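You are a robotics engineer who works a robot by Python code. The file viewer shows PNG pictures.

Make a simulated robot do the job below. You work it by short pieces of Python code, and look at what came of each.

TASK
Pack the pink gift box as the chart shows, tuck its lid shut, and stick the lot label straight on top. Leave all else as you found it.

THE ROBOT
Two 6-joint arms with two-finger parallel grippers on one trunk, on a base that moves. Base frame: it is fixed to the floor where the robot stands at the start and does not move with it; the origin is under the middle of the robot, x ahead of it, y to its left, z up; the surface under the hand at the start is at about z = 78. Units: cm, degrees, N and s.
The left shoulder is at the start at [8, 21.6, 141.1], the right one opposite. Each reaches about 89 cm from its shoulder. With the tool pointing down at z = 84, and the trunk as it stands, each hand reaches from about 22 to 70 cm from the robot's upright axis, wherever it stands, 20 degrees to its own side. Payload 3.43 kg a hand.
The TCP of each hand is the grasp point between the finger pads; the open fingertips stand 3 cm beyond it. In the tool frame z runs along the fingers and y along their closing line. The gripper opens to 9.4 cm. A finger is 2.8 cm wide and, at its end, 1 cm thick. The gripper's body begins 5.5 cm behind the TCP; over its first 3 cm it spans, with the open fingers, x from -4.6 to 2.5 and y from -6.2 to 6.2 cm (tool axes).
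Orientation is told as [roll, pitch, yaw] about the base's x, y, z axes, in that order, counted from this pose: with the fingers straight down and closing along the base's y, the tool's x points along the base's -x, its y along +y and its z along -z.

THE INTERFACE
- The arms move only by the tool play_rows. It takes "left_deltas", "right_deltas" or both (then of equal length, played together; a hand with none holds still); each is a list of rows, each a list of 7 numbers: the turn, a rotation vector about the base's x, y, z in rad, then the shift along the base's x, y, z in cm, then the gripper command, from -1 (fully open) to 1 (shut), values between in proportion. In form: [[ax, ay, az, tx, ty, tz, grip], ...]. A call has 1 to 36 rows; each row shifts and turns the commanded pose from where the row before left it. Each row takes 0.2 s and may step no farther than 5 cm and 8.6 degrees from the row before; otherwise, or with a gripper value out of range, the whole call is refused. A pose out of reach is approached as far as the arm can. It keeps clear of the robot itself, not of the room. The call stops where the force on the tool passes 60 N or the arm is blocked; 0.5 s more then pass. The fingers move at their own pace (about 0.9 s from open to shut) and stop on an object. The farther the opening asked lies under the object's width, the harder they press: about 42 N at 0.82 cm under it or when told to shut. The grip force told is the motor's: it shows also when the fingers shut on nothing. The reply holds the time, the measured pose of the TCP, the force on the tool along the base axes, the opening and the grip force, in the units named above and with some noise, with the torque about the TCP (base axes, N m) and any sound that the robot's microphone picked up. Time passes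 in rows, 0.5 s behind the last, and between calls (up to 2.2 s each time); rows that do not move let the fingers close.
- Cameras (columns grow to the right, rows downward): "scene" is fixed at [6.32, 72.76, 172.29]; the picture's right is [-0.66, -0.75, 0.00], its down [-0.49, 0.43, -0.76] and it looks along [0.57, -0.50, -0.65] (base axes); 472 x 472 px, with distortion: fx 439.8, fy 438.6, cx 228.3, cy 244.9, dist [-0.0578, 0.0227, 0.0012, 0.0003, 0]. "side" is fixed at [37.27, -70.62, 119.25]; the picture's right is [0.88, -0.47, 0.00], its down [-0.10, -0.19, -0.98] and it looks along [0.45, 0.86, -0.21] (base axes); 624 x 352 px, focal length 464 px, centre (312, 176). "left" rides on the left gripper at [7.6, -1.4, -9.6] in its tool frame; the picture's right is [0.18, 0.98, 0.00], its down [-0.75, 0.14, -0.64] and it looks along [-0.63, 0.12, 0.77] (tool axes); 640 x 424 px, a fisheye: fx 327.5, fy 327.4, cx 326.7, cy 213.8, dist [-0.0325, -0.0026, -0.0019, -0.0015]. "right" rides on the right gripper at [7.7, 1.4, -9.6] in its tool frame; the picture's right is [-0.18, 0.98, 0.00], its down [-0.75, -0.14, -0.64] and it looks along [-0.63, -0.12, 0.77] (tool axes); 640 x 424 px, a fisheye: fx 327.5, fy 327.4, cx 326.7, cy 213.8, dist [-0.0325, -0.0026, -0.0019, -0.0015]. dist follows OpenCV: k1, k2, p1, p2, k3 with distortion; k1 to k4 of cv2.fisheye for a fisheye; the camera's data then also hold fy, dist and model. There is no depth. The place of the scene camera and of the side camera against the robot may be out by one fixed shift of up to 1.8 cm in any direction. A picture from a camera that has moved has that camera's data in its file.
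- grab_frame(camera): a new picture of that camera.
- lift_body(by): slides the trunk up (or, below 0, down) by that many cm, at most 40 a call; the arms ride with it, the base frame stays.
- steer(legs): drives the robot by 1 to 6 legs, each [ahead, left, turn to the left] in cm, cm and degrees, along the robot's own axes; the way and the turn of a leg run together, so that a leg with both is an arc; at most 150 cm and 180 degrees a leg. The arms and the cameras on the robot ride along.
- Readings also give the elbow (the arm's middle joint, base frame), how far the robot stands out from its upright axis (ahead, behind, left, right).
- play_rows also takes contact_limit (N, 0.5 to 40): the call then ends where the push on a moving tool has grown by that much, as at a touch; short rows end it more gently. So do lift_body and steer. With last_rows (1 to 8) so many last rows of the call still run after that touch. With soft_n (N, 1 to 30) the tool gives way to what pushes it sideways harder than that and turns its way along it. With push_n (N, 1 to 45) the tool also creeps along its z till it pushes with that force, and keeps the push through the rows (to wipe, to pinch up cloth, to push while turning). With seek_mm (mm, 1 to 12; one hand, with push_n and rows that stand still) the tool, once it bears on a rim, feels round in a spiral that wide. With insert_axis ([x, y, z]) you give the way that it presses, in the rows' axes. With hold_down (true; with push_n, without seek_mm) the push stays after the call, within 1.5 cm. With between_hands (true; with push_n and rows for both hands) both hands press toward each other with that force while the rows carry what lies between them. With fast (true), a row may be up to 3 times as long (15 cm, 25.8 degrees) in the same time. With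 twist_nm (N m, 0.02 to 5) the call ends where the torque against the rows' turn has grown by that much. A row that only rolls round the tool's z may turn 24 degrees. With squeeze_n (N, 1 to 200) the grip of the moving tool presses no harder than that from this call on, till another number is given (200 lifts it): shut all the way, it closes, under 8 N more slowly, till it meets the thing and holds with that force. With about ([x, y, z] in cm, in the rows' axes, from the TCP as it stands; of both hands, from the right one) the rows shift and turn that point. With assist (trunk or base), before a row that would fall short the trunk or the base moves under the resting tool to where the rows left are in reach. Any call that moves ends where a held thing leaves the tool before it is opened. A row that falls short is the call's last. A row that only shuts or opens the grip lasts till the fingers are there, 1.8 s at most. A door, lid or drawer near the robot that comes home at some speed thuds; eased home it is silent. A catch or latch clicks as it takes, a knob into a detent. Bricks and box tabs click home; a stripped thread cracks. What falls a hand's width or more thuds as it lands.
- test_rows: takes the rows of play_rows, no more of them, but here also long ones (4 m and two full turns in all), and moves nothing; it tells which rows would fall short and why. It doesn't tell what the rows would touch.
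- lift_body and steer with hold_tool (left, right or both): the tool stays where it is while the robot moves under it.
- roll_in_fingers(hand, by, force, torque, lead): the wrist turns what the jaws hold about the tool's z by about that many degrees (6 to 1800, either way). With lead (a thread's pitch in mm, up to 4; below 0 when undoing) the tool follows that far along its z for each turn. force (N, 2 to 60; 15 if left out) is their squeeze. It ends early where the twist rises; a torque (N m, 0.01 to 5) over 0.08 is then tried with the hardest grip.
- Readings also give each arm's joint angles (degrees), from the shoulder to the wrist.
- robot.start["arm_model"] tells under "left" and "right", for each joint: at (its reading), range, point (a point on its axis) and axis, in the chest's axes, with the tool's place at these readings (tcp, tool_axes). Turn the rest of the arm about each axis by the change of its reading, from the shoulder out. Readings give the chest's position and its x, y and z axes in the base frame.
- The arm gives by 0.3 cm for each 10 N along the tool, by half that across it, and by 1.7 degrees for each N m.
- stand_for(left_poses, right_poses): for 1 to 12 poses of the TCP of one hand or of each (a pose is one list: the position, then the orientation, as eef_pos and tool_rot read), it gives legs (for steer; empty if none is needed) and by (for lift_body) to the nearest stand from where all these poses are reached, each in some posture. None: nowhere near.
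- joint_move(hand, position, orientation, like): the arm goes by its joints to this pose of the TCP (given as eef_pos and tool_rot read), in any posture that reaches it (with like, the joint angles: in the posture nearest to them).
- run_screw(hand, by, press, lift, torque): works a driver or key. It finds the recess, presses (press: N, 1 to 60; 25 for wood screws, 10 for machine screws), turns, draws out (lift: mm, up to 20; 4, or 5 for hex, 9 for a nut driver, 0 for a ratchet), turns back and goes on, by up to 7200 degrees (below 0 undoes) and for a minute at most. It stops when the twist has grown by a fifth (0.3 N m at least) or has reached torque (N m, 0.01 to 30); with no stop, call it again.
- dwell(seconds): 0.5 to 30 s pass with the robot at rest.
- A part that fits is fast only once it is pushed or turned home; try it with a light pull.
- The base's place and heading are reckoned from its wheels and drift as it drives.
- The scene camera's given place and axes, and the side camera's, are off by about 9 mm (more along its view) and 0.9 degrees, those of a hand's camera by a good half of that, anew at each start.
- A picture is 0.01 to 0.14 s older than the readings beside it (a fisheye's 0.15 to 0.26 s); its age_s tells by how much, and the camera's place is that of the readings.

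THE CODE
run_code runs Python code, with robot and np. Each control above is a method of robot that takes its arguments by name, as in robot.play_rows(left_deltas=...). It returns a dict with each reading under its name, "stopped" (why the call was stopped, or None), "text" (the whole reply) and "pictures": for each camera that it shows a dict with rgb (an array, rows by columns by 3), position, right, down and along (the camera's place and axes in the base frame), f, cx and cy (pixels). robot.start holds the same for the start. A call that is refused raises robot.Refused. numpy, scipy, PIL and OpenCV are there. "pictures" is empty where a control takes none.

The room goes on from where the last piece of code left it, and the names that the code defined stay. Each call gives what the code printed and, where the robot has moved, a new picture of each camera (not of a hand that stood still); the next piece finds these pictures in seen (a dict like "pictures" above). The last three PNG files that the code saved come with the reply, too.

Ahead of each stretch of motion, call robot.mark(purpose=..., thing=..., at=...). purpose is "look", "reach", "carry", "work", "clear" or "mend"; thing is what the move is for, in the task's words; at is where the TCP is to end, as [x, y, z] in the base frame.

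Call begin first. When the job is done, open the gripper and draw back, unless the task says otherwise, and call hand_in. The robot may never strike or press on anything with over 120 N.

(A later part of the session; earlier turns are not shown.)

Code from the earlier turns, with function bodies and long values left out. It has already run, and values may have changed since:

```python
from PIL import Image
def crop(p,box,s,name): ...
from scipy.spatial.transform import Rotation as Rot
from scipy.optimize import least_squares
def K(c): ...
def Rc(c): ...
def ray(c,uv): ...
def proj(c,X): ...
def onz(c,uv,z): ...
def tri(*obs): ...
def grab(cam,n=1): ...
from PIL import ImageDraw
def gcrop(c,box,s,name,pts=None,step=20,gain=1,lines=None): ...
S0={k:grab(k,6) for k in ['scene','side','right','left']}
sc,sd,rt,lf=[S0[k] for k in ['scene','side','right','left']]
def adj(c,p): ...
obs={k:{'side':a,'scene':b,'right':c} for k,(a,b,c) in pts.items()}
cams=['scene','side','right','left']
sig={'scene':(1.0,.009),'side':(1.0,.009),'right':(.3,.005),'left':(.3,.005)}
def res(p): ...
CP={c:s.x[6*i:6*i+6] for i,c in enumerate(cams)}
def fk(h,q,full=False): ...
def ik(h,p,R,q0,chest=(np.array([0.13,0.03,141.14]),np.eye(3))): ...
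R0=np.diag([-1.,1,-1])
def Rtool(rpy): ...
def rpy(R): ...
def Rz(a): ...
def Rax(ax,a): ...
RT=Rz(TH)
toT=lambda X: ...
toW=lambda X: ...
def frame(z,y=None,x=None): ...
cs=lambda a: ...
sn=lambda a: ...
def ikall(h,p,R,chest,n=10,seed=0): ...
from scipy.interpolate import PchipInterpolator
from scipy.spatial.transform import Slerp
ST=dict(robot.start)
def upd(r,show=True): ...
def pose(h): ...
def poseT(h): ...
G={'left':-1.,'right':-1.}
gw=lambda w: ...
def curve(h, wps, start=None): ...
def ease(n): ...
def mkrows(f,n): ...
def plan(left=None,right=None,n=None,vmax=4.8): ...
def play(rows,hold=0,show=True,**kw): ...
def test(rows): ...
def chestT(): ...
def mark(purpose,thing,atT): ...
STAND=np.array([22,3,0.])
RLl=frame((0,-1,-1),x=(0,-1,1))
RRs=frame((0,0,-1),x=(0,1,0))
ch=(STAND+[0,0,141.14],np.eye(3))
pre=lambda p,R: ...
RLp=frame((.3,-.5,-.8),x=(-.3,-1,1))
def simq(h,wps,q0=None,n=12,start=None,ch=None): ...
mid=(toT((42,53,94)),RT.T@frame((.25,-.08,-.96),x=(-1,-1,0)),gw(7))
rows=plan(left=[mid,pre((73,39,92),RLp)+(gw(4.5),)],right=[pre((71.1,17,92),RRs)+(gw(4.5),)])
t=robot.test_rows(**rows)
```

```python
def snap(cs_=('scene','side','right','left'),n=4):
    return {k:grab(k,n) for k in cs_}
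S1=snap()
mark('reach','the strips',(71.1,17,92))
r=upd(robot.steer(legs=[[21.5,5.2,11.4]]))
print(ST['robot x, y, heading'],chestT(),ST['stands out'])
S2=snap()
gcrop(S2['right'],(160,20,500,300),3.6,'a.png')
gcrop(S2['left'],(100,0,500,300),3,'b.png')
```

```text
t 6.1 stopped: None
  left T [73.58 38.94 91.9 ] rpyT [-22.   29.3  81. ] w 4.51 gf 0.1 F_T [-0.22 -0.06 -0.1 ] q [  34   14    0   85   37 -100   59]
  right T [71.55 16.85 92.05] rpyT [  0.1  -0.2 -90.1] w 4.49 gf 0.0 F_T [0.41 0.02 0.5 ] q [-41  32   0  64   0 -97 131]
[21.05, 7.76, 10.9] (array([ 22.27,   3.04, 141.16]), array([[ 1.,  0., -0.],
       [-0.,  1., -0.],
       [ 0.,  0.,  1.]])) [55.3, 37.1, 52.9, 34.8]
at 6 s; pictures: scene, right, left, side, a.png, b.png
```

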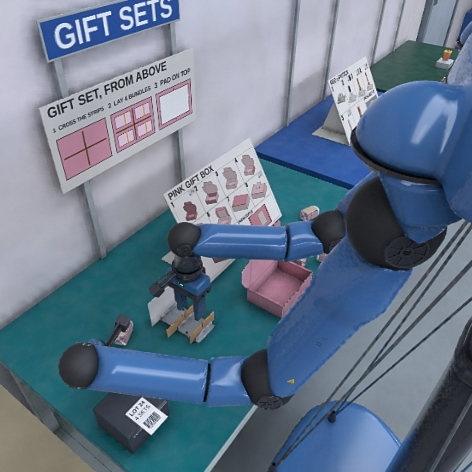

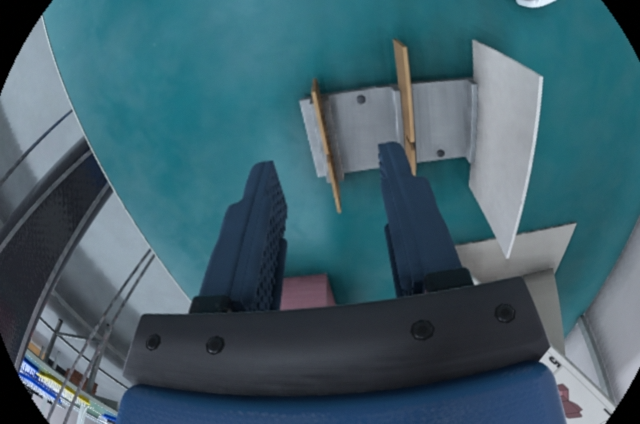

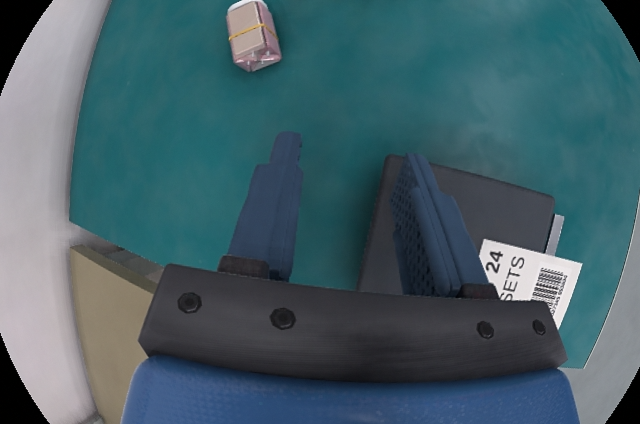

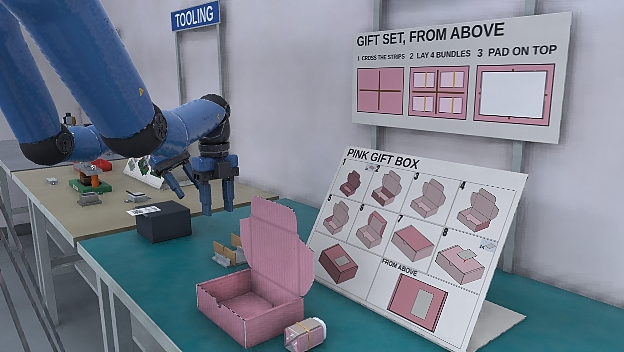

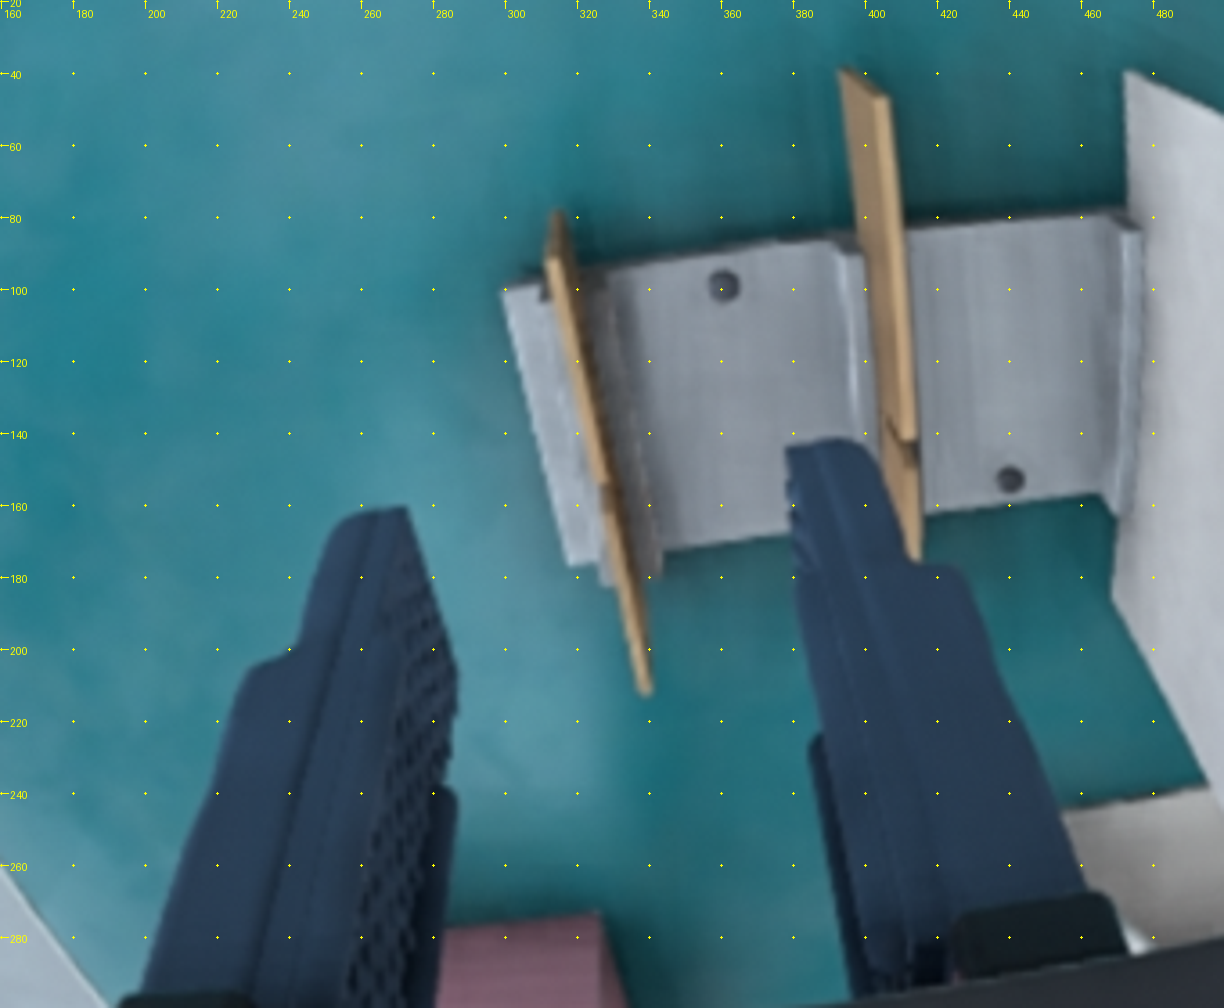

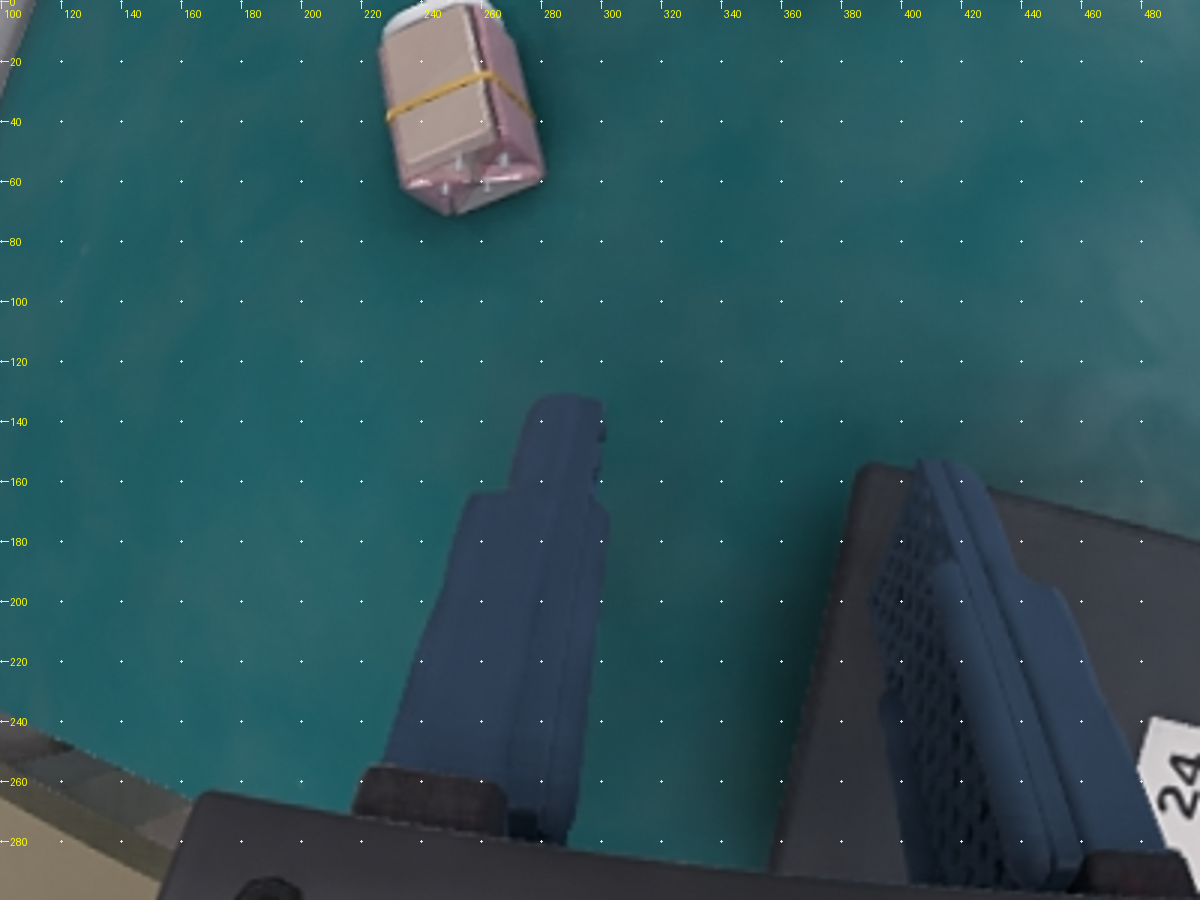

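```python
def multi(items,name,cols=2):
    ims=[]
    for it in items:
        c,box,s=it[:3]; kw=it[3] if len(it)>3 else {}
        kw=dict(dict(step=10),**kw); gcrop(c,box,s,'/tmp/_t.png',**kw); ims.append(Image.open('/tmp/_t.png').copy())
    w=max(i.width for i in ims)+6;h=max(i.height for i in ims)+6; rws=-(-len(ims)//cols)
    o=Image.new('RGB',(w*cols,h*rws))
    for i,im in enumerate(ims): o.paste(im,((i%cols)*w,(i//cols)*h))
    o.save(name)
g=dict(gain=1.6)
multi([(S0['right'],(200,155,250,205),7,g),(S0['right'],(420,120,470,170),7,g),(S2['right'],(245,145,295,215),7,g),(S2['right'],(365,130,415,180),7,g),
(S0['left'],(210,110,260,160),7,g),(S0['left'],(430,150,480,215),7,g),(S2['left'],(265,120,315,170),7,g),(S2['left'],(385,140,435,210),7,g)],'a.png',4)
multi([(S2['right'],(290,70,370,220),8),(S2['right'],(380,30,460,180),8)],'b.png')
gcrop(S1['left'],(70,0,260,160),7,'c.png',step=10)
```

```text
at 6 s; pictures: _t.png, b.png, c.png
```

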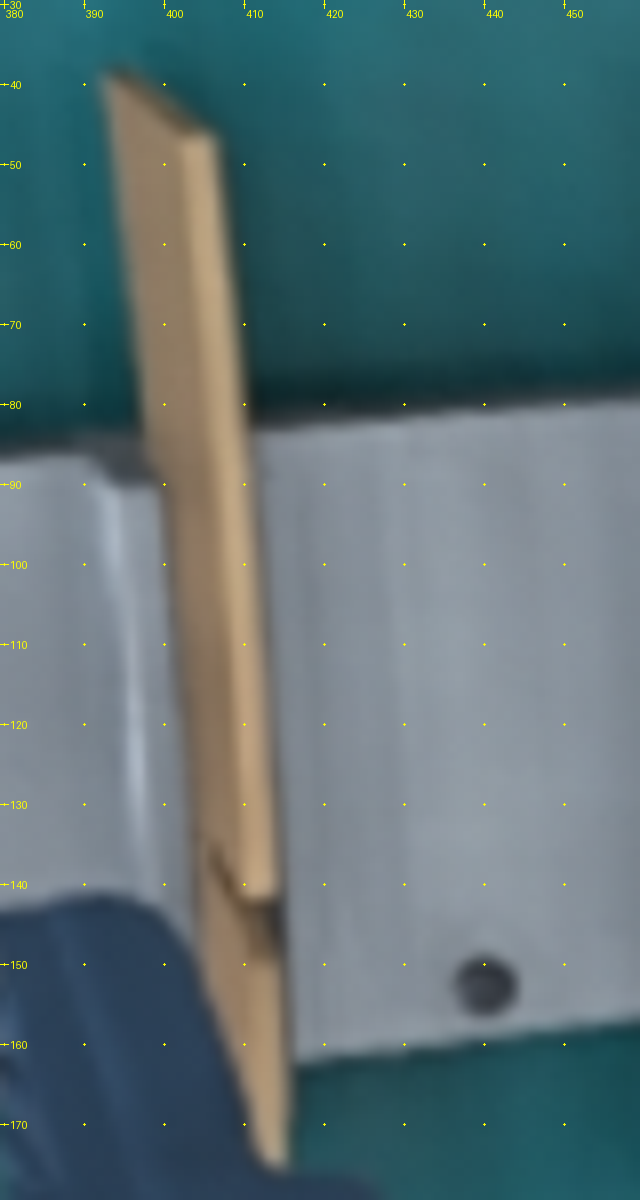

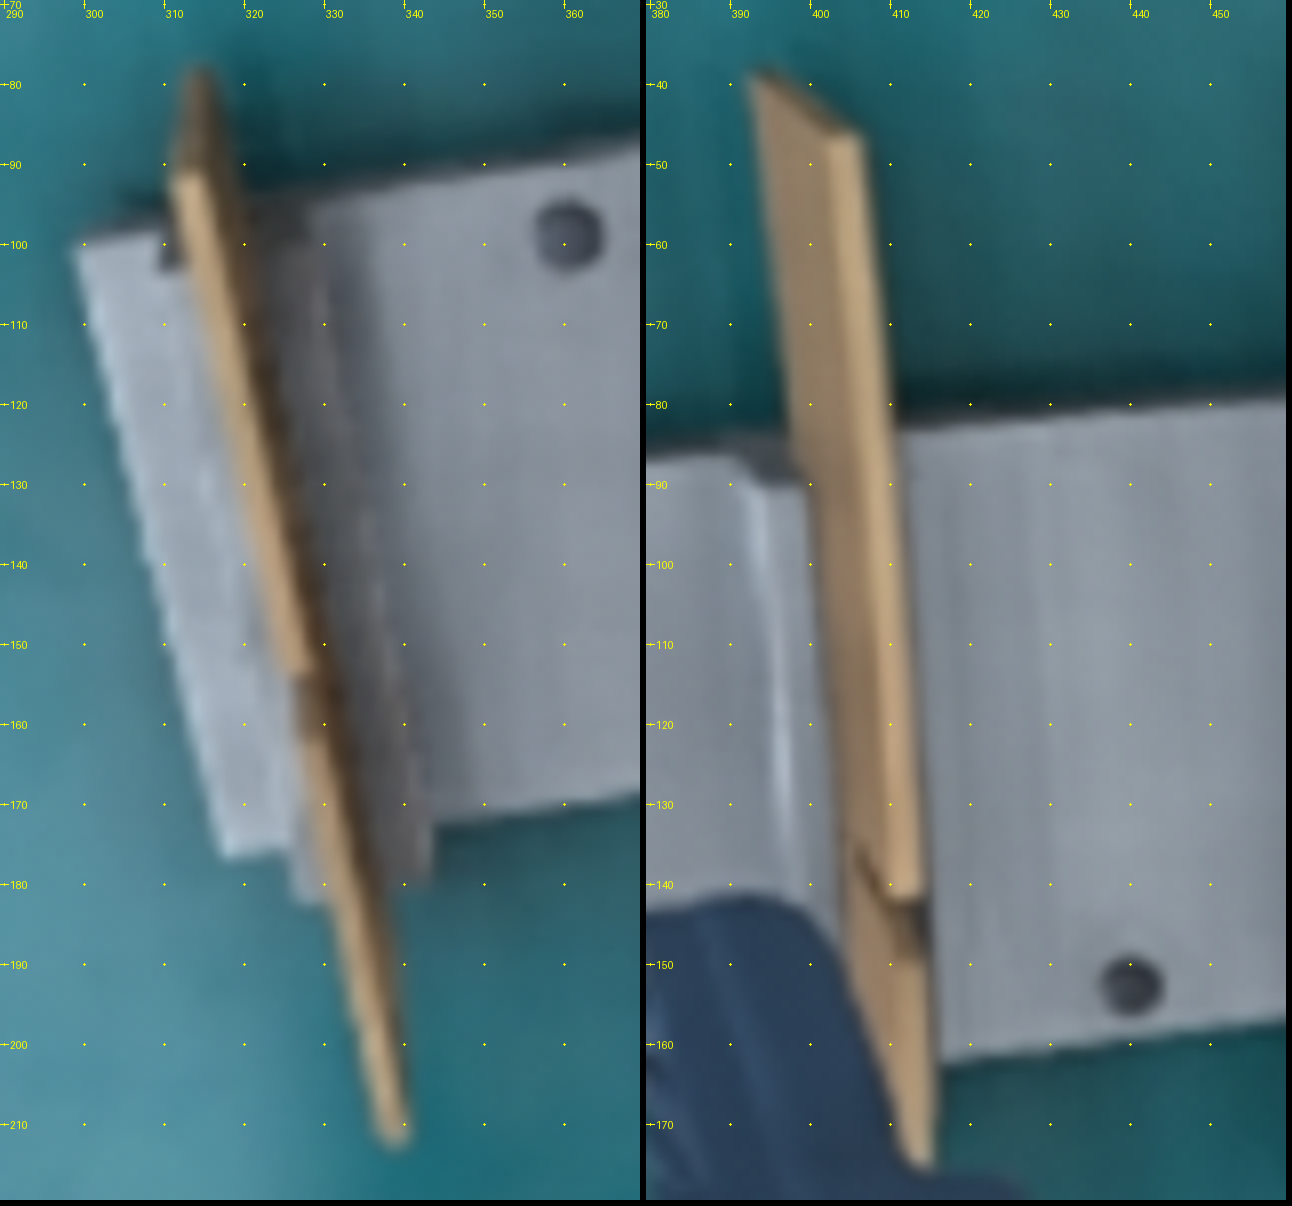

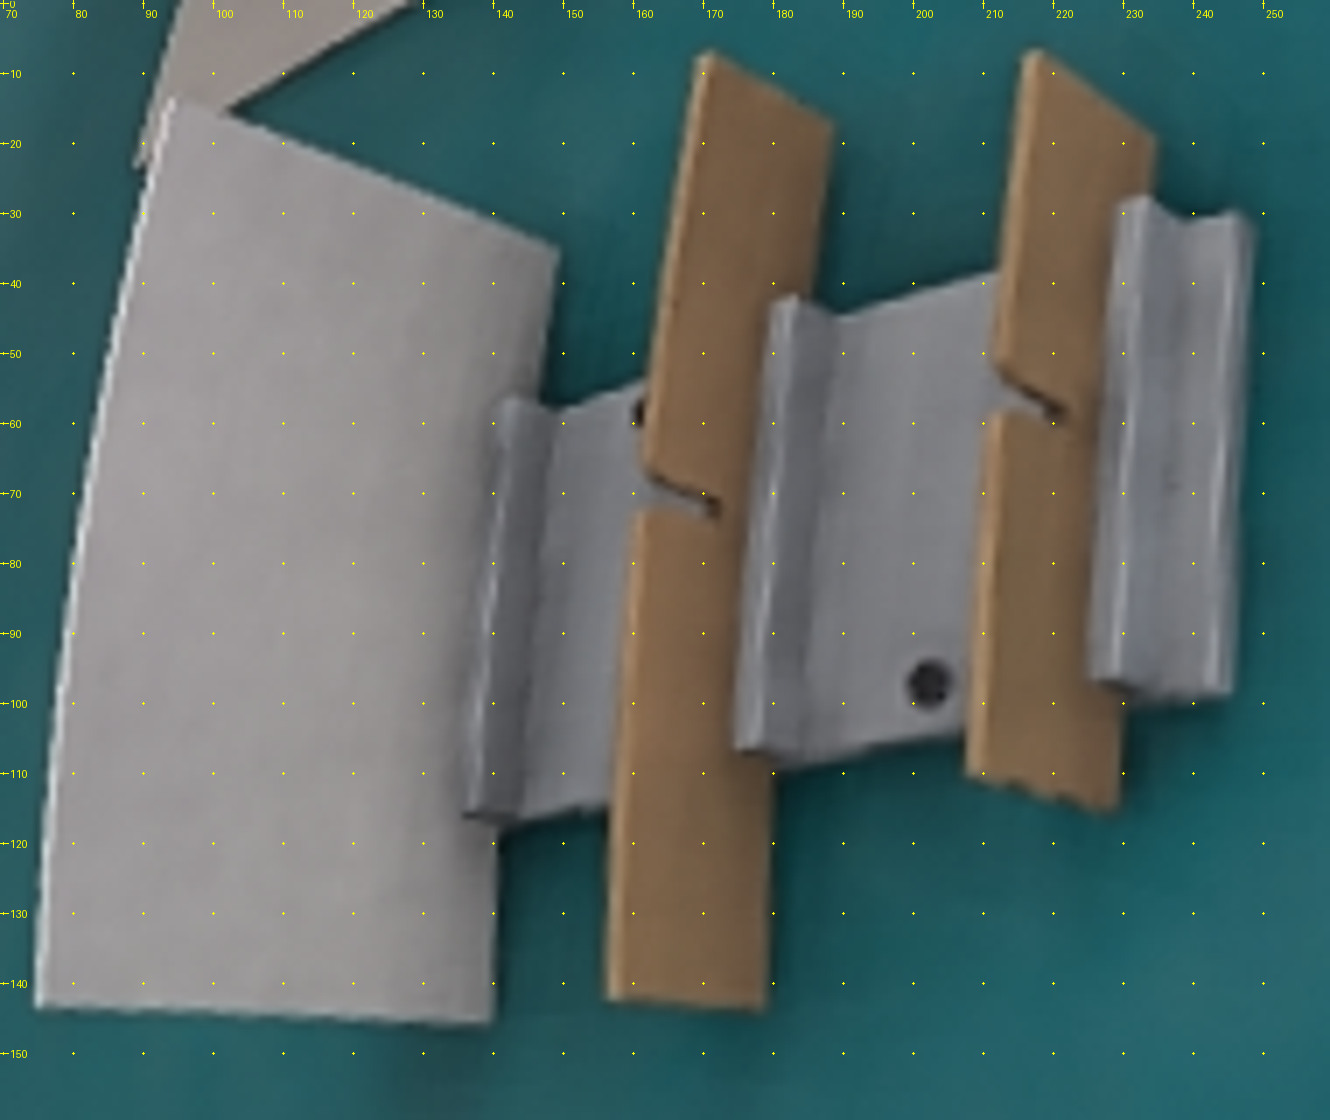

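```python
def cropim(c,box,s,pts=None,step=10,gain=1,lines=None):
    a=np.clip(c['rgb'].astype(float)*gain,0,255).astype(np.uint8)
    im=Image.fromarray(a).crop(box); im=im.resize((int(im.width*s),int(im.height*s)),Image.BICUBIC); d=ImageDraw.Draw(im)
    f=lambda u,v:((u-box[0]+.5)*s,(v-box[1]+.5)*s)
    if step:
      us=range(-(-box[0]//step)*step,box[2],step); vs=range(-(-box[1]//step)*step,box[3],step)
      for u in us: x=f(u,0)[0]; d.line([(x,0),(x,8)],fill=(255,255,0)); d.text((x+2,8),str(u),fill=(255,255,0))
      for v in vs: y=f(0,v)[1]; d.line([(0,y),(8,y)],fill=(255,255,0)); d.text((10,y-5),str(v),fill=(255,255,0))
      for u in us:
        for v in vs: x,y=f(u,v); d.ellipse([x-1,y-1,x+1,y+1],fill=(255,255,0))
    if pts is not None:
        for u,v in np.atleast_2d(proj(c,pts)): x,y=f(u,v); d.ellipse([x-3,y-3,x+3,y+3],outline=(255,0,0))
    if lines is not None:
        for L in lines:
            L=np.array(L,float); Q=np.concatenate([np.linspace(L[i],L[i+1],12) for i in range(len(L)-1)])
            d.line([f(u,v) for u,v in proj(c,Q)],fill=(0,255,0),width=1)
    return im
def multi(items,name,cols=2):
    ims=[cropim(*it[:3],**(it[3] if len(it)>3 else {})) for it in items]
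    w=max(i.width for i in ims)+6;h=max(i.height for i in ims)+6; rws=-(-len(ims)//cols)
    o=Image.new('RGB',(w*cols,h*rws))
    for i,im in enumerate(ims): o.paste(im,((i%cols)*w,(i//cols)*h))
    o.save(name)
multi([(S0['right'],(200,155,250,205),7,g),(S0['right'],(420,120,470,170),7,g),(S2['right'],(245,145,295,215),7,g),(S2['right'],(365,130,415,180),7,g),
(S0['left'],(210,110,260,160),7,g),(S0['left'],(430,150,480,215),7,g),(S2['left'],(265,120,315,170),7,g),(S2['left'],(385,140,435,210),7,g)],'a.png',4)
gcrop(S1['right'],(400,100,640,400),4.4,'b.png',step=10)
multi([(S2['right'],(460,30,560,130),6),(S2['right'],(460,170,560,270),6),(S2['left'],(470,180,600,330),4.5),(S2['side'],(180,130,260,225),7)],'c.png')
```

```text
at 6 s; pictures: a.png, b.png, c.png
```

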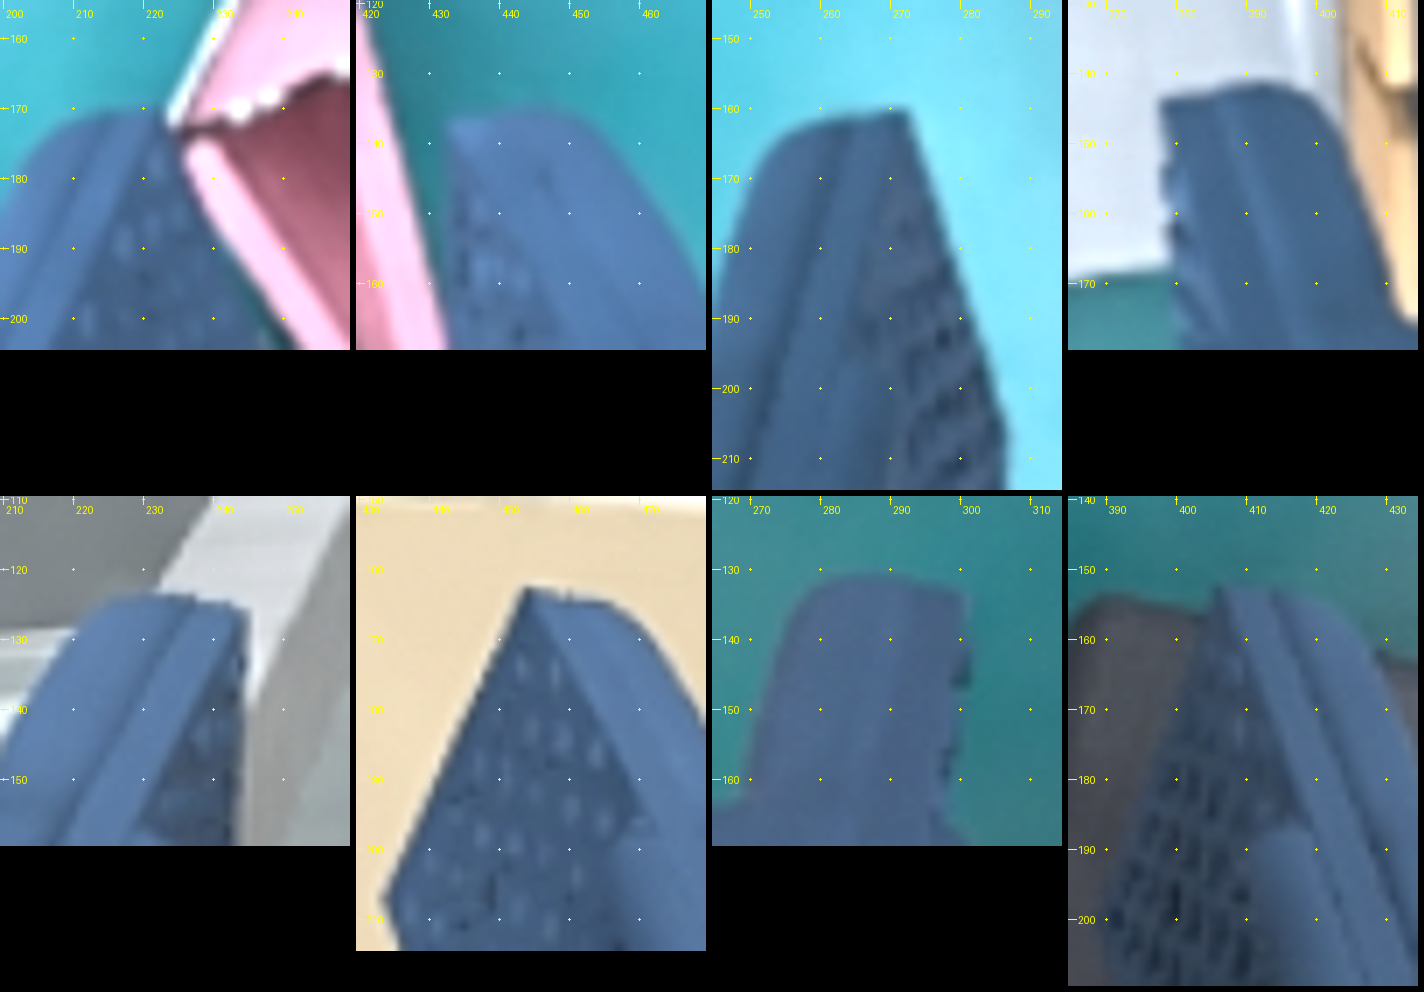

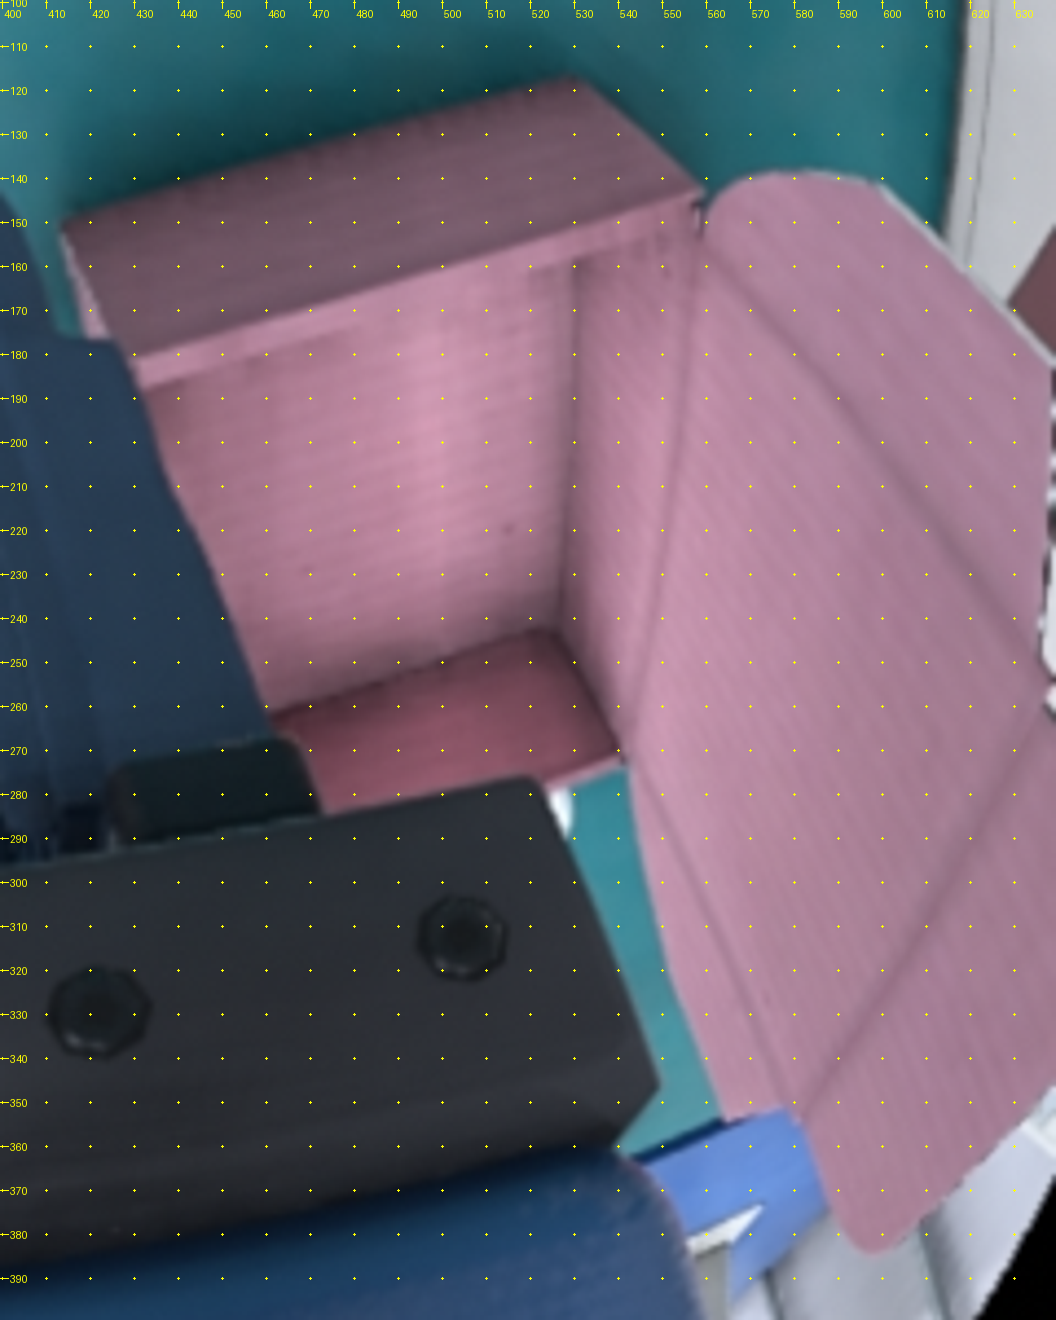

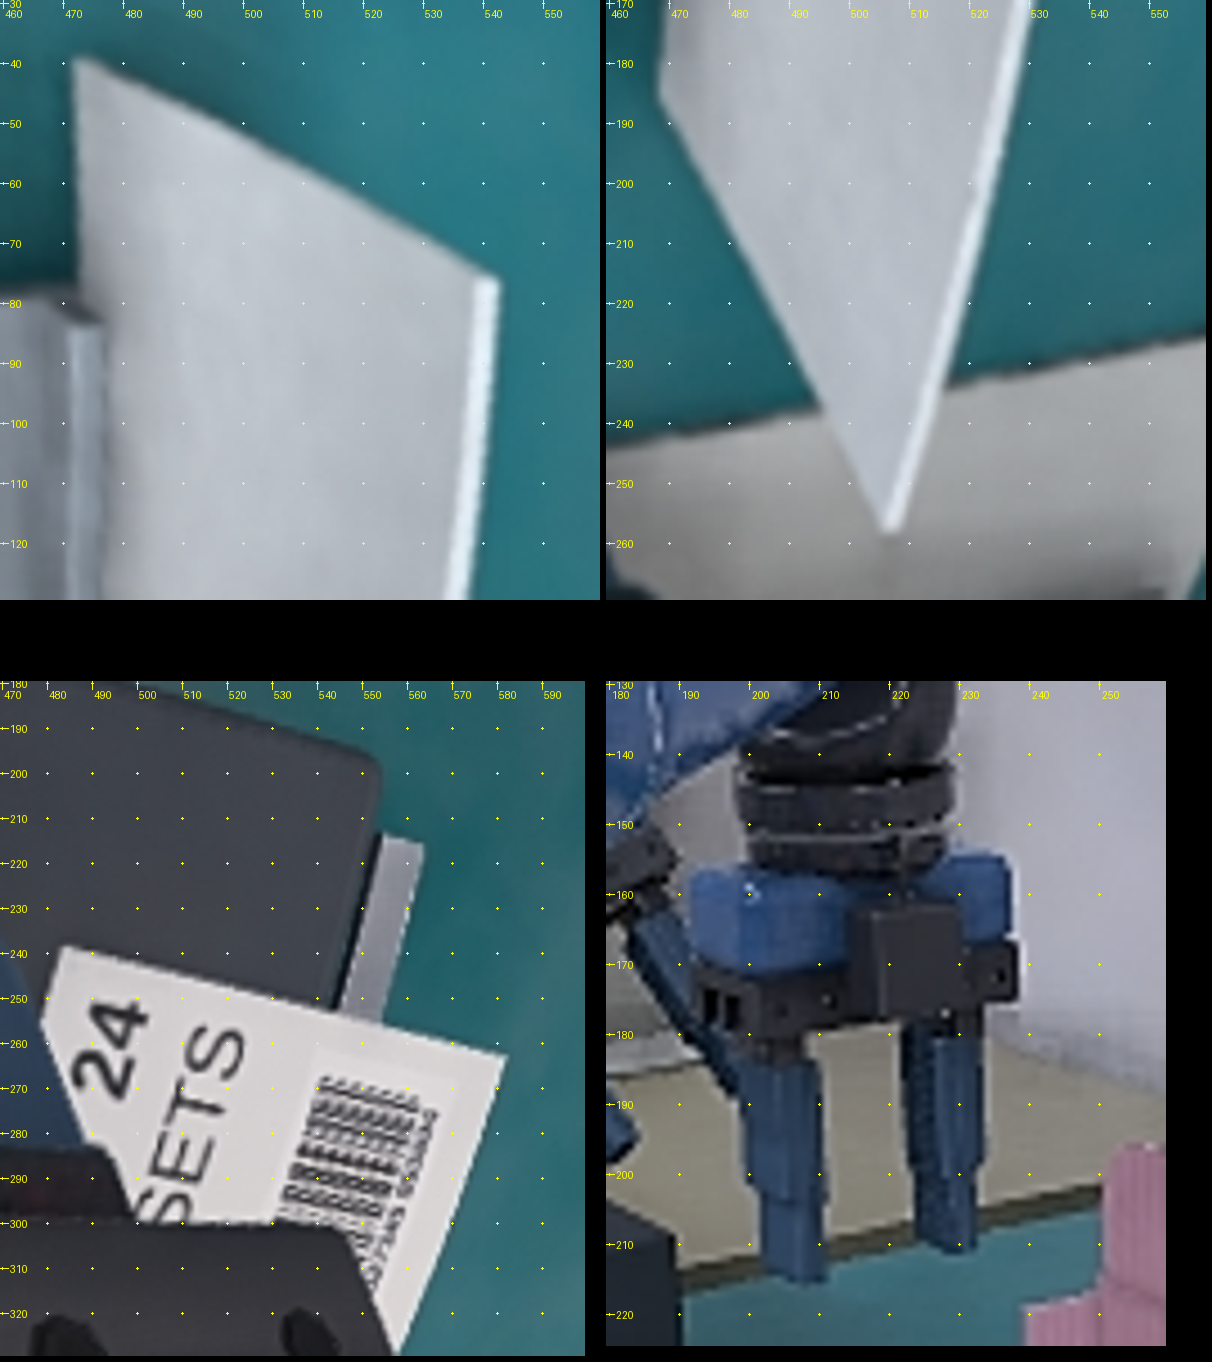

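```python
def mount(c,p,R):
    return R.T@(np.array(c['position'])-p), Rc(c)@R
MN={}
for h in('left','right'):
    a=[mount(S0[h],np.array(robot.start[h+'_eef_pos']),Rtool(robot.start[h+'_tool_rot'])),mount(robot.start['pictures'][h],np.array(robot.start[h+'_eef_pos']),Rtool(robot.start[h+'_tool_rot'])),mount(S2[h],*pose(h))]
    print(h,[x[0] for x in a]); MN[h]=(np.mean([x[0] for x in a],0),Rot.from_matrix([x[1] for x in a]).mean().as_matrix()); print(MN[h][1].round(4).tolist())
def mk(c,pos,R):
    c={k:v for k,v in c.items()}; c['position']=pos; c['right'],c['down'],c['along']=R; return c
def hcam(c,d,D=None):
    R=Rc(c); pos=np.array(c['position'])+R.T@d[:3]; R=Rot.from_rotvec(d[3:]).as_matrix()@R
    if D is not None:
        Q=Rz(D[2]); o=np.array([21,7.7,0]); pos=Q@(pos-o)+o+[D[0],D[1],0]; R=R@Q.T
    return mk(c,pos,R)
def inT(c): return mk(c,toT(c['position']),Rc(c)@RT)
VW={'scene':(S0['scene'],'scene',0),'side':(S0['side'],'side',0),'right':(S0['right'],'right',0),'left':(S0['left'],'left',0),
'r1':(S1['right'],'right',0),'l1':(S1['left'],'left',0),'r2':(S2['right'],'right',1),'l2':(S2['left'],'left',1)}
OB={k:dict(v) for k,v in obs.items()}
del OB['lTR']['right']; del OB['lBR']['right']
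def add(view,d):
    for k,uv in d.items(): OB.setdefault(k,{})[view]=uv
add('l1',dict(sTR=(217,6.7),sTL=(208.5,110.3),sBR=(234.7,19),sBL=(229.5,115.7),lTR=(170.3,7),lTL=(157,142.3),lBR=(188.7,17),lBL=(179,144),pTR=(94,13.5),pTL=(74.8,143.3),pBL=(139.8,146),pBR=(149.5,35.3),bolt1=(202.3,97.2),rFL=(245.5,98.5),sS=(212,55.5),lS=(161.5,69.5)))
add('r2',dict(sTL=(313,91),sTR=(338.8,212.8),sBL=(314.5,77.5),lTL=(404.3,46.2),lBL=(393.5,38),pTL=(540.7,76),pTR=(506.7,258.5),pBL=(472,39),pBR=(469,186),bolt1=(360.6,99),bolt2=(440.2,152.8),rFL=(298.5,100.3),sS=(327.7,158),lS=(412.2,145.7)))
add('scene',dict(bolt1=(186.2,332),bolt2=(182.6,308.8),pBR=(183.7,296.3))); add('left',dict(bolt1=(93.3,288.6)))
add('r1',dict(FLb=(413,151),BLb=(530,116),BLt=(559.5,143),BRt=(541.5,273.5),wingR=(564.5,354.5),iBR=(525,242))); add('right',dict(iBR=(289,226)))
add('l2',dict(LabFR=(483.5,238.3),LabNR=(582.2,263)))
FO=[('right',1,-4.695,(222.5,170.2)),('right',1,4.695,(432.7,136.5)),('right',1,-2.245,(272.6,160)),('right',-1,-2.245,(286.7,207)),('right',1,2.245,(377.5,143.7)),
('left',1,-4.705,(245,125.8)),('left',1,4.705,(453.7,162.3)),('left',-1,4.705,(433.2,207)),('left',1,-2.255,(300.3,133.2)),('left',1,2.255,(405.3,152.5)),('left',-1,2.255,(390,199))]
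ONT=['FLb','FRb','dBR','dBL','BLb']
CAL={'x':np.r_[CP['scene'],CP['side'],np.zeros(12),np.zeros(3),78,1.3,3.0]}
def camof(c,name,ep,x):
    i=cams.index(name); d=x[6*i:6*i+6]
    return adj(c,d) if i<2 else hcam(c,d,x[24:27] if ep==0 else None)
def toolcam(h,x=None):
    x=CAL['x'] if x is None else x; i=cams.index(h); return hcam(mk(S0[h],*MN[h]),x[6*i:6*i+6])
def BA(show=True):
    nm=[n for n in OB if len(OB[n])>1]; x0=CAL['x']
    X0=np.array([tri(*[(camof(*VW[v],x0),uv) for v,uv in OB[n].items()])[0] for n in nm])
    per={v:([i for i,n in enumerate(nm) if v in OB[n]],np.array([OB[n][v] for n in nm if v in OB[n]])) for v in VW}
    def res(p):
        X=p[30:].reshape(-1,3); r=[]
        for v,(ii,uv) in per.items():
            if ii: r+=list(((proj(camof(*VW[v],p),X[ii])-uv)/.7).ravel())
        for i,n in enumerate(nm):
            if n in ONT: r.append((X[i,2]-p[27])/.1)
        tc={h:toolcam(h,p) for h in('left','right')}
        for h,sx,y,uv in FO: r+=list((proj(tc[h],(sx*p[28],y,p[29]))-uv)/.6)
        for i,c in enumerate(cams): r+=list(p[6*i:6*i+3]/sig[c][0])+list(p[6*i+3:6*i+6]/sig[c][1])
        r+=[p[24]/.5,p[25]/.5,p[26]/.5,(p[27]-78)/.5,(p[28]-1.3)/.1,(p[29]-3)/.1]
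        return np.array(r)
    s=least_squares(res,np.r_[x0,X0.ravel()],loss='soft_l1',max_nfev=30)
    CAL['x']=s.x[:30]; WW=dict(zip(nm,toT(s.x[30:].reshape(-1,3))))
    if show:
        for i,c in enumerate(cams): print(c,s.x[6*i:6*i+3],np.degrees(s.x[6*i+3:6*i+6]))
        print('drift,zt,xt,zf',s.x[24:30],'rms',np.sqrt(np.mean(s.fun**2)))
        for v,(ii,uv) in per.items():
            if ii: print(v,np.abs(proj(camof(*VW[v],s.x),s.x[30:].reshape(-1,3)[ii])-uv).mean().round(2),end='; ')
        print(); print('; '.join('%s %s'%(n,WW[n]) for n in nm))
    return WW
def cam(c,name): return inT(camof(c,name,1,CAL['x']))
W=BA()
```

```text
left [array([ 7.63, -1.45, -9.56]), array([ 7.63, -1.45, -9.56]), array([ 7.83, -1.52, -9.55])]
[[0.1829, 0.9831, -0.0001], [-0.7541, 0.1402, -0.6417], [-0.6308, 0.1174, 0.767]]
right [array([ 7.63,  1.36, -9.53]), array([ 7.63,  1.36, -9.53]), array([ 7.74,  1.45, -9.63])]
[[-0.1841, 0.9829, -0.0011], [-0.7526, -0.1417, -0.6431], [-0.6323, -0.1176, 0.7658]]
scene [ 0.59 -0.91 -0.74] [ 0.18 -0.81 -1.2 ]
side [0.34 0.45 0.02] [ 0.45 -0.06 -0.28]
right [-0.13 -0.23 -0.01] [-0.54 -0.16  0.17]
left [-0.71 -0.07  0.17] [ 0.6   0.8  -0.24]
drift,zt,xt,zf [ 0.23  0.38 -0.18 78.2   1.33  2.81] rms 0.9369369430147668
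scene 0.3; side 0.3; right 0.43; left 0.34; r1 0.83; l1 0.37; r2 0.15; l2 0.09; 
FLt [56.41 -2.69 82.95]; FLb [56.2  -2.63 78.2 ]; FRt [ 56.26 -19.28  82.92]; FRb [ 56.34 -19.29  78.18]; BLt [67.7  -2.73 82.94]; BRt [ 67.61 -19.36  83.  ]; sTL [70.98 18.66 81.85]; sTR [70.94  8.72 81.87]; sBL [70.94 18.65 78.59]; sBR [70.81  8.71 78.8 ]; lTL [76.95 20.75 81.85]; lTR [77.48  6.15 81.34]; lBL [76.9  20.76 78.64]; lBR [81.85  2.5  72.7 ]; pTL [82.91 20.3  87.66]; pTR [82.84  7.04 87.68]; pBL [82.85 20.38 78.64]; LabFL [66.81 44.65 85.55]; LabFR [66.66 39.6  85.59]; LabNR [59.13 39.66 85.46]; LabNL [59.26 44.66 85.38]; dT [62.59 36.29 85.29]; dBR [62.58 36.26 78.2 ]; dBL [62.76 48.01 78.22]; chart [81.07 -1.99 77.65]; BLb [67.52 -2.58 78.19]; wingL [67.46  0.38 92.19]; wingR [ 67.23 -22.61  92.05]; lidTL [67.39 -3.89 93.89]; lidTR [ 67.37 -18.35  94.02]; pBR [82.9   7.   78.62]; bolt1 [73.97 16.46 78.72]; rFL [69.56 17.21 78.85]; sS [70.98 13.68 81.83]; lS [76.93 13.68 81.82]; bolt2 [79.75 11.31 79.34]; iBR [ 67.15 -18.76  78.42]
at 6 s; pictures: none, as the robot has not moved
```

```python
for i in range(5):
    r=robot.grab_frame(camera='right'); c=r['pictures']['right']; print(c['position'],np.round(c['along'],4).tolist(),c['age_s'])
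print(r['text'], r['taken'])
print(S2['right']['position'],seen['right']['position'],pose('right'))
print(robot.test_rows(right_deltas=[[0,0,0,0,0,0,G['right']]]).keys())
```

```text
[ 66.69  38.56 101.66] [0.0101, -0.6448, -0.7642] 0.232
[ 66.69  38.56 101.66] [0.0101, -0.6448, -0.7642] 0.232
[ 66.69  38.56 101.66] [0.0101, -0.6448, -0.7642] 0.232
[ 66.69  38.56 101.66] [0.0101, -0.6448, -0.7642] 0.232
[ 66.69  38.56 101.66] [0.0101, -0.6448, -0.7642] 0.232
taken 
[ 66.69  38.56 101.66] [ 66.69  38.56 101.66] (array([66.81, 30.66, 92.05]), array([[-0.2 ,  0.98,  0.  ],
       [ 0.98,  0.2 , -0.  ],
       [-0.  ,  0.  , -1.  ]]))
dict_keys(['stopped', 'text', 'every row is in reach', 'pictures'])
at 6 s; pictures: scene, side
```

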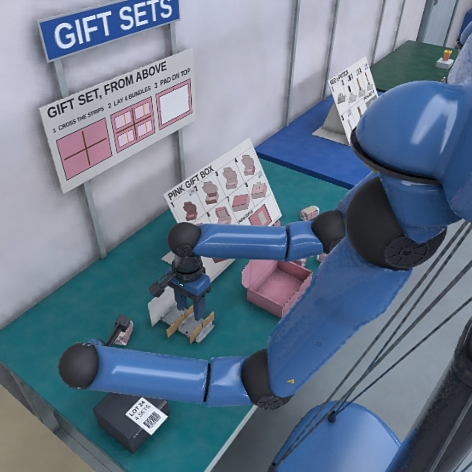

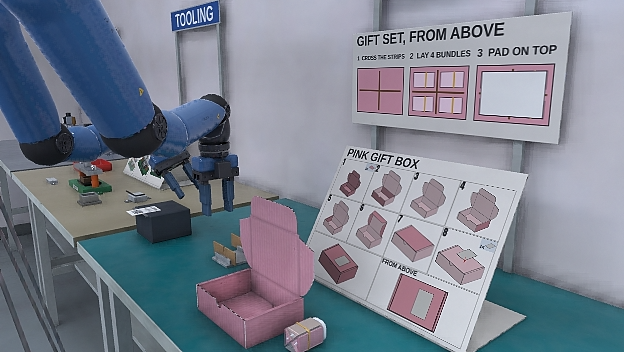

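```python
def nomR(s):
    a=np.array([-.6315,-s*.1175,.7664]); r=np.array([-s*.1835,.983,0]); a/=np.linalg.norm(a); r-=a*(r@a); r/=np.linalg.norm(r); return np.array([r,np.cross(a,r),a])
MN={'left':(np.array([7.64,-1.41,-9.57]),nomR(-1)),'right':(np.array([7.64,1.41,-9.57]),nomR(1))}
OB['lBR']={'l1':OB['lBR']['l1']}; OB['lTR']={k:v for k,v in OB['lTR'].items()}
add('l1',dict(ridge1=(225.3,96.3),ridge2=(174.8,106.3))); add('r2',dict(ridge1=(311,103.2),ridge2=(399,90)))
W=BA()
tc={h:toolcam(h) for h in('left','right')}
print([ (proj(tc[h],(sx*CAL['x'][28],y,CAL['x'][29]))-uv).round(1).tolist() for h,sx,y,uv in FO])
def tcp_from(c,h):
    R=Rc(c).T@MN[h][1]; return toT(np.array(c['position'])-R@MN[h][0]),RT.T@R
print(tcp_from(S2['right'],'right'),tcp_from(S2['left'],'left')[0])
# crossing pose
def asm(RR,pc,s=1):
    n=-RR[:,2]; b=s*RR[:,1]
    RL=frame(b+n,x=b-n); return n,b,RL
ch=chestT()
for tilt,yaw in[(30,0),(30,15),(40,15),(20,20),(30,30)]:
    RR=Rz(yaw)@Rax((1,0,0),tilt)@R0; pc=np.array([58,3,95.])
    n,b,RL=asm(RR,pc,-1)
    pR=pc+3*RR[:,0]+1.3*n; pL=pc-7.6*b-2*n
    print(tilt,yaw,n,b,ik('right',pR,RR,[-30,0,0,100,0,-100,30],ch),ikall('left',pL,RL,ch,5))
```

```text
scene [ 1.54 -0.92 -0.71] [ 0.07 -0.51 -1.22]
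side [ 0.62  1.09 -0.08] [ 0.58 -0.25 -0.21]
right [-0.26 -0.11 -0.22] [-0.49 -0.62  0.13]
left [-0.72 -0.02 -0.04] [ 0.62  0.94 -0.01]
drift,zt,xt,zf [ 0.43  0.4  -0.17 78.65  1.33  2.62] rms 0.7254863544588193
scene 0.2; side 0.28; right 0.34; left 0.25; r1 0.46; l1 0.23; r2 0.13; l2 0.11; 
FLt [56.55 -2.64 83.34]; FLb [56.44 -2.56 78.62]; FRt [ 56.42 -19.09  83.34]; FRb [ 56.52 -19.08  78.63]; BLt [67.85 -2.6  83.34]; BRt [ 67.7  -19.12  83.43]; sTL [71.04 18.77 82.35]; sTR [71.05  8.88 82.3 ]; sBL [71.01 18.74 79.11]; sBR [70.97  8.87 79.23]; lTL [76.92 20.86 82.38]; lTR [77.02  6.85 82.37]; lBL [76.88 20.86 79.22]; pTL [82.78 20.45 88.16]; pTR [82.74  7.38 88.21]; pBL [82.77 20.51 79.24]; LabFL [66.9  44.56 86.02]; LabFR [66.74 39.57 86.08]; LabNR [59.31 39.61 85.92]; LabNL [59.43 44.56 85.83]; dT [62.73 36.25 85.74]; dBR [62.72 36.21 78.66]; dBL [62.89 47.87 78.69]; chart [80.38 -0.99 78.81]; BLb [67.73 -2.45 78.67]; wingL [67.6   0.59 92.55]; wingR [ 67.42 -22.25  92.51]; lidTL [67.55 -3.65 94.23]; lidTR [ 67.53 -18.03  94.33]; pBR [82.86  7.31 79.25]; bolt1 [74.01 16.59 79.27]; rFL [69.53 17.19 78.85]; sS [71.06 13.85 82.34]; lS [76.93 13.89 82.38]; bolt2 [79.92 11.21 79.4 ]; iBR [ 67.32 -18.55  78.88]; ridge1 [70.57 17.32 80.58]; ridge2 [76.7  17.25 80.23]
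[[-0.1, -0.3], [-1.1, 0.3], [0.6, 0.1], [1.2, 0.3], [-1.3, 0.0], [-1.0, 0.3], [0.3, -0.1], [0.8, -0.5], [1.2, 0.5], [-0.3, -0.9], [-1.8, 0.1]]
(array([71.59, 16.94, 92.12]), array([[ 0.,  1.,  0.],
       [ 1., -0., -0.],
       [-0.,  0., -1.]])) [73.64 38.74 92.  ]
30 0 [-0.   -0.5   0.87] [-0.   -0.87 -0.5 ] (array([-23.48, -11.61,   0.  , 124.5 ,  27.71, -98.95,  31.05]), 3.546274827634471e-14) [array([  12.12,   -7.31,    0.  ,   79.93,  101.26, -105.5 , -104.24]), array([ 12.12,  -7.29,   0.  ,  79.86, -78.76, 105.5 ,  75.71])]
30 15 [ 0.13 -0.48  0.87] [ 0.22 -0.84 -0.5 ] (array([ -20.52,   -7.49,    0.  ,  120.69,   31.44, -107.42,   16.47]), 2.509955761711454e-11) [array([  13.6 ,  -18.02,    0.  ,   89.04,  104.75,  -93.33, -108.72]), array([ 13.6 , -17.99,   0.  ,  88.98, -75.26,  93.34,  71.25])]
40 15 [ 0.17 -0.62  0.77] [ 0.2  -0.74 -0.64] (array([ -14.48,   -8.59,    0.  ,  117.7 ,   41.71, -105.03,   12.03]), 1.8089762665571917e-11) [array([  14.  ,  -20.8 ,    0.  ,  100.28,   95.17,  -89.7 , -100.55]), array([ 14.01, -20.77,   0.  , 100.23, -84.85,  89.71,  79.42])]
20 20 [ 0.12 -0.32  0.94] [ 0.32 -0.88 -0.34] (array([ -26.39,   -4.91,    0.  ,  121.15,   21.6 , -112.54,   15.17]), 2.1096461267331754e-12) [array([  10.13,  -17.26,    0.  ,   78.7 ,  116.65,  -93.57, -119.92]), array([ 10.12, -17.23,   0.  ,  78.64, -63.36,  93.58,  60.04])]
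30 30 [ 0.25 -0.43  0.87] [ 0.43 -0.75 -0.5 ] (array([ -19.35,   -3.13,    0.  ,  116.18,   32.87, -115.  ,    2.89]), 0.10439097292277584) [array([   8.99,  -27.97,    0.  ,   95.24,  112.57,  -77.13, -118.1 ]), array([  9.  , -27.95,   0.  ,  95.18, -67.43,  77.14,  61.87])]
at 6 s; pictures: none, as the robot has not moved
```

```python
mark('reach','short strip',(71.0,16.8,83.5))
r=play(plan(right=[((71.05,16.8,86.3),RRs,gw(3.0))]))
S3=snap(('right','side'))
print(tcp_from(S3['right'],'right')[0])
c=cam(S3['right'],'right')
gcrop(c,(270,40,430,290),5,'a.png',pts=[W[k] for k in('sTL','sTR','sS','sBL','bolt1','rFL','ridge1')],step=10)
gcrop(c,(390,0,640,300),4.2,'b.png',pts=[W[k] for k in('lTL','lTR','lS','lBL','bolt2','pTL','pTR','pBL','pBR','ridge2')],step=10)
gcrop(cam(S3['side'],'side'),(195,200,255,275),12,'c.png',step=10)
```

```text
t 7.1 stopped: None
  left T [73.68 38.9  91.88] rpyT [-21.9  29.4  80.9] w 4.51 gf 0.1 F_T [-0.9   0.08  0.7 ] q [  34   14    0   85   37 -100   59]
  right T [71.28 16.87 86.08] rpyT [  0.   -0.3 -90.2] w 3.03 gf 0.0 F_T [0.22 0.57 0.6 ] q [-41  33   0  53   0 -86 131]
  TEXT: right joints allow a turn about the tool's z of: [40.0, -300.0]
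[71.13 16.84 86.21]
at 7 s; pictures: scene, right, side, a.png, b.png, c.png
```

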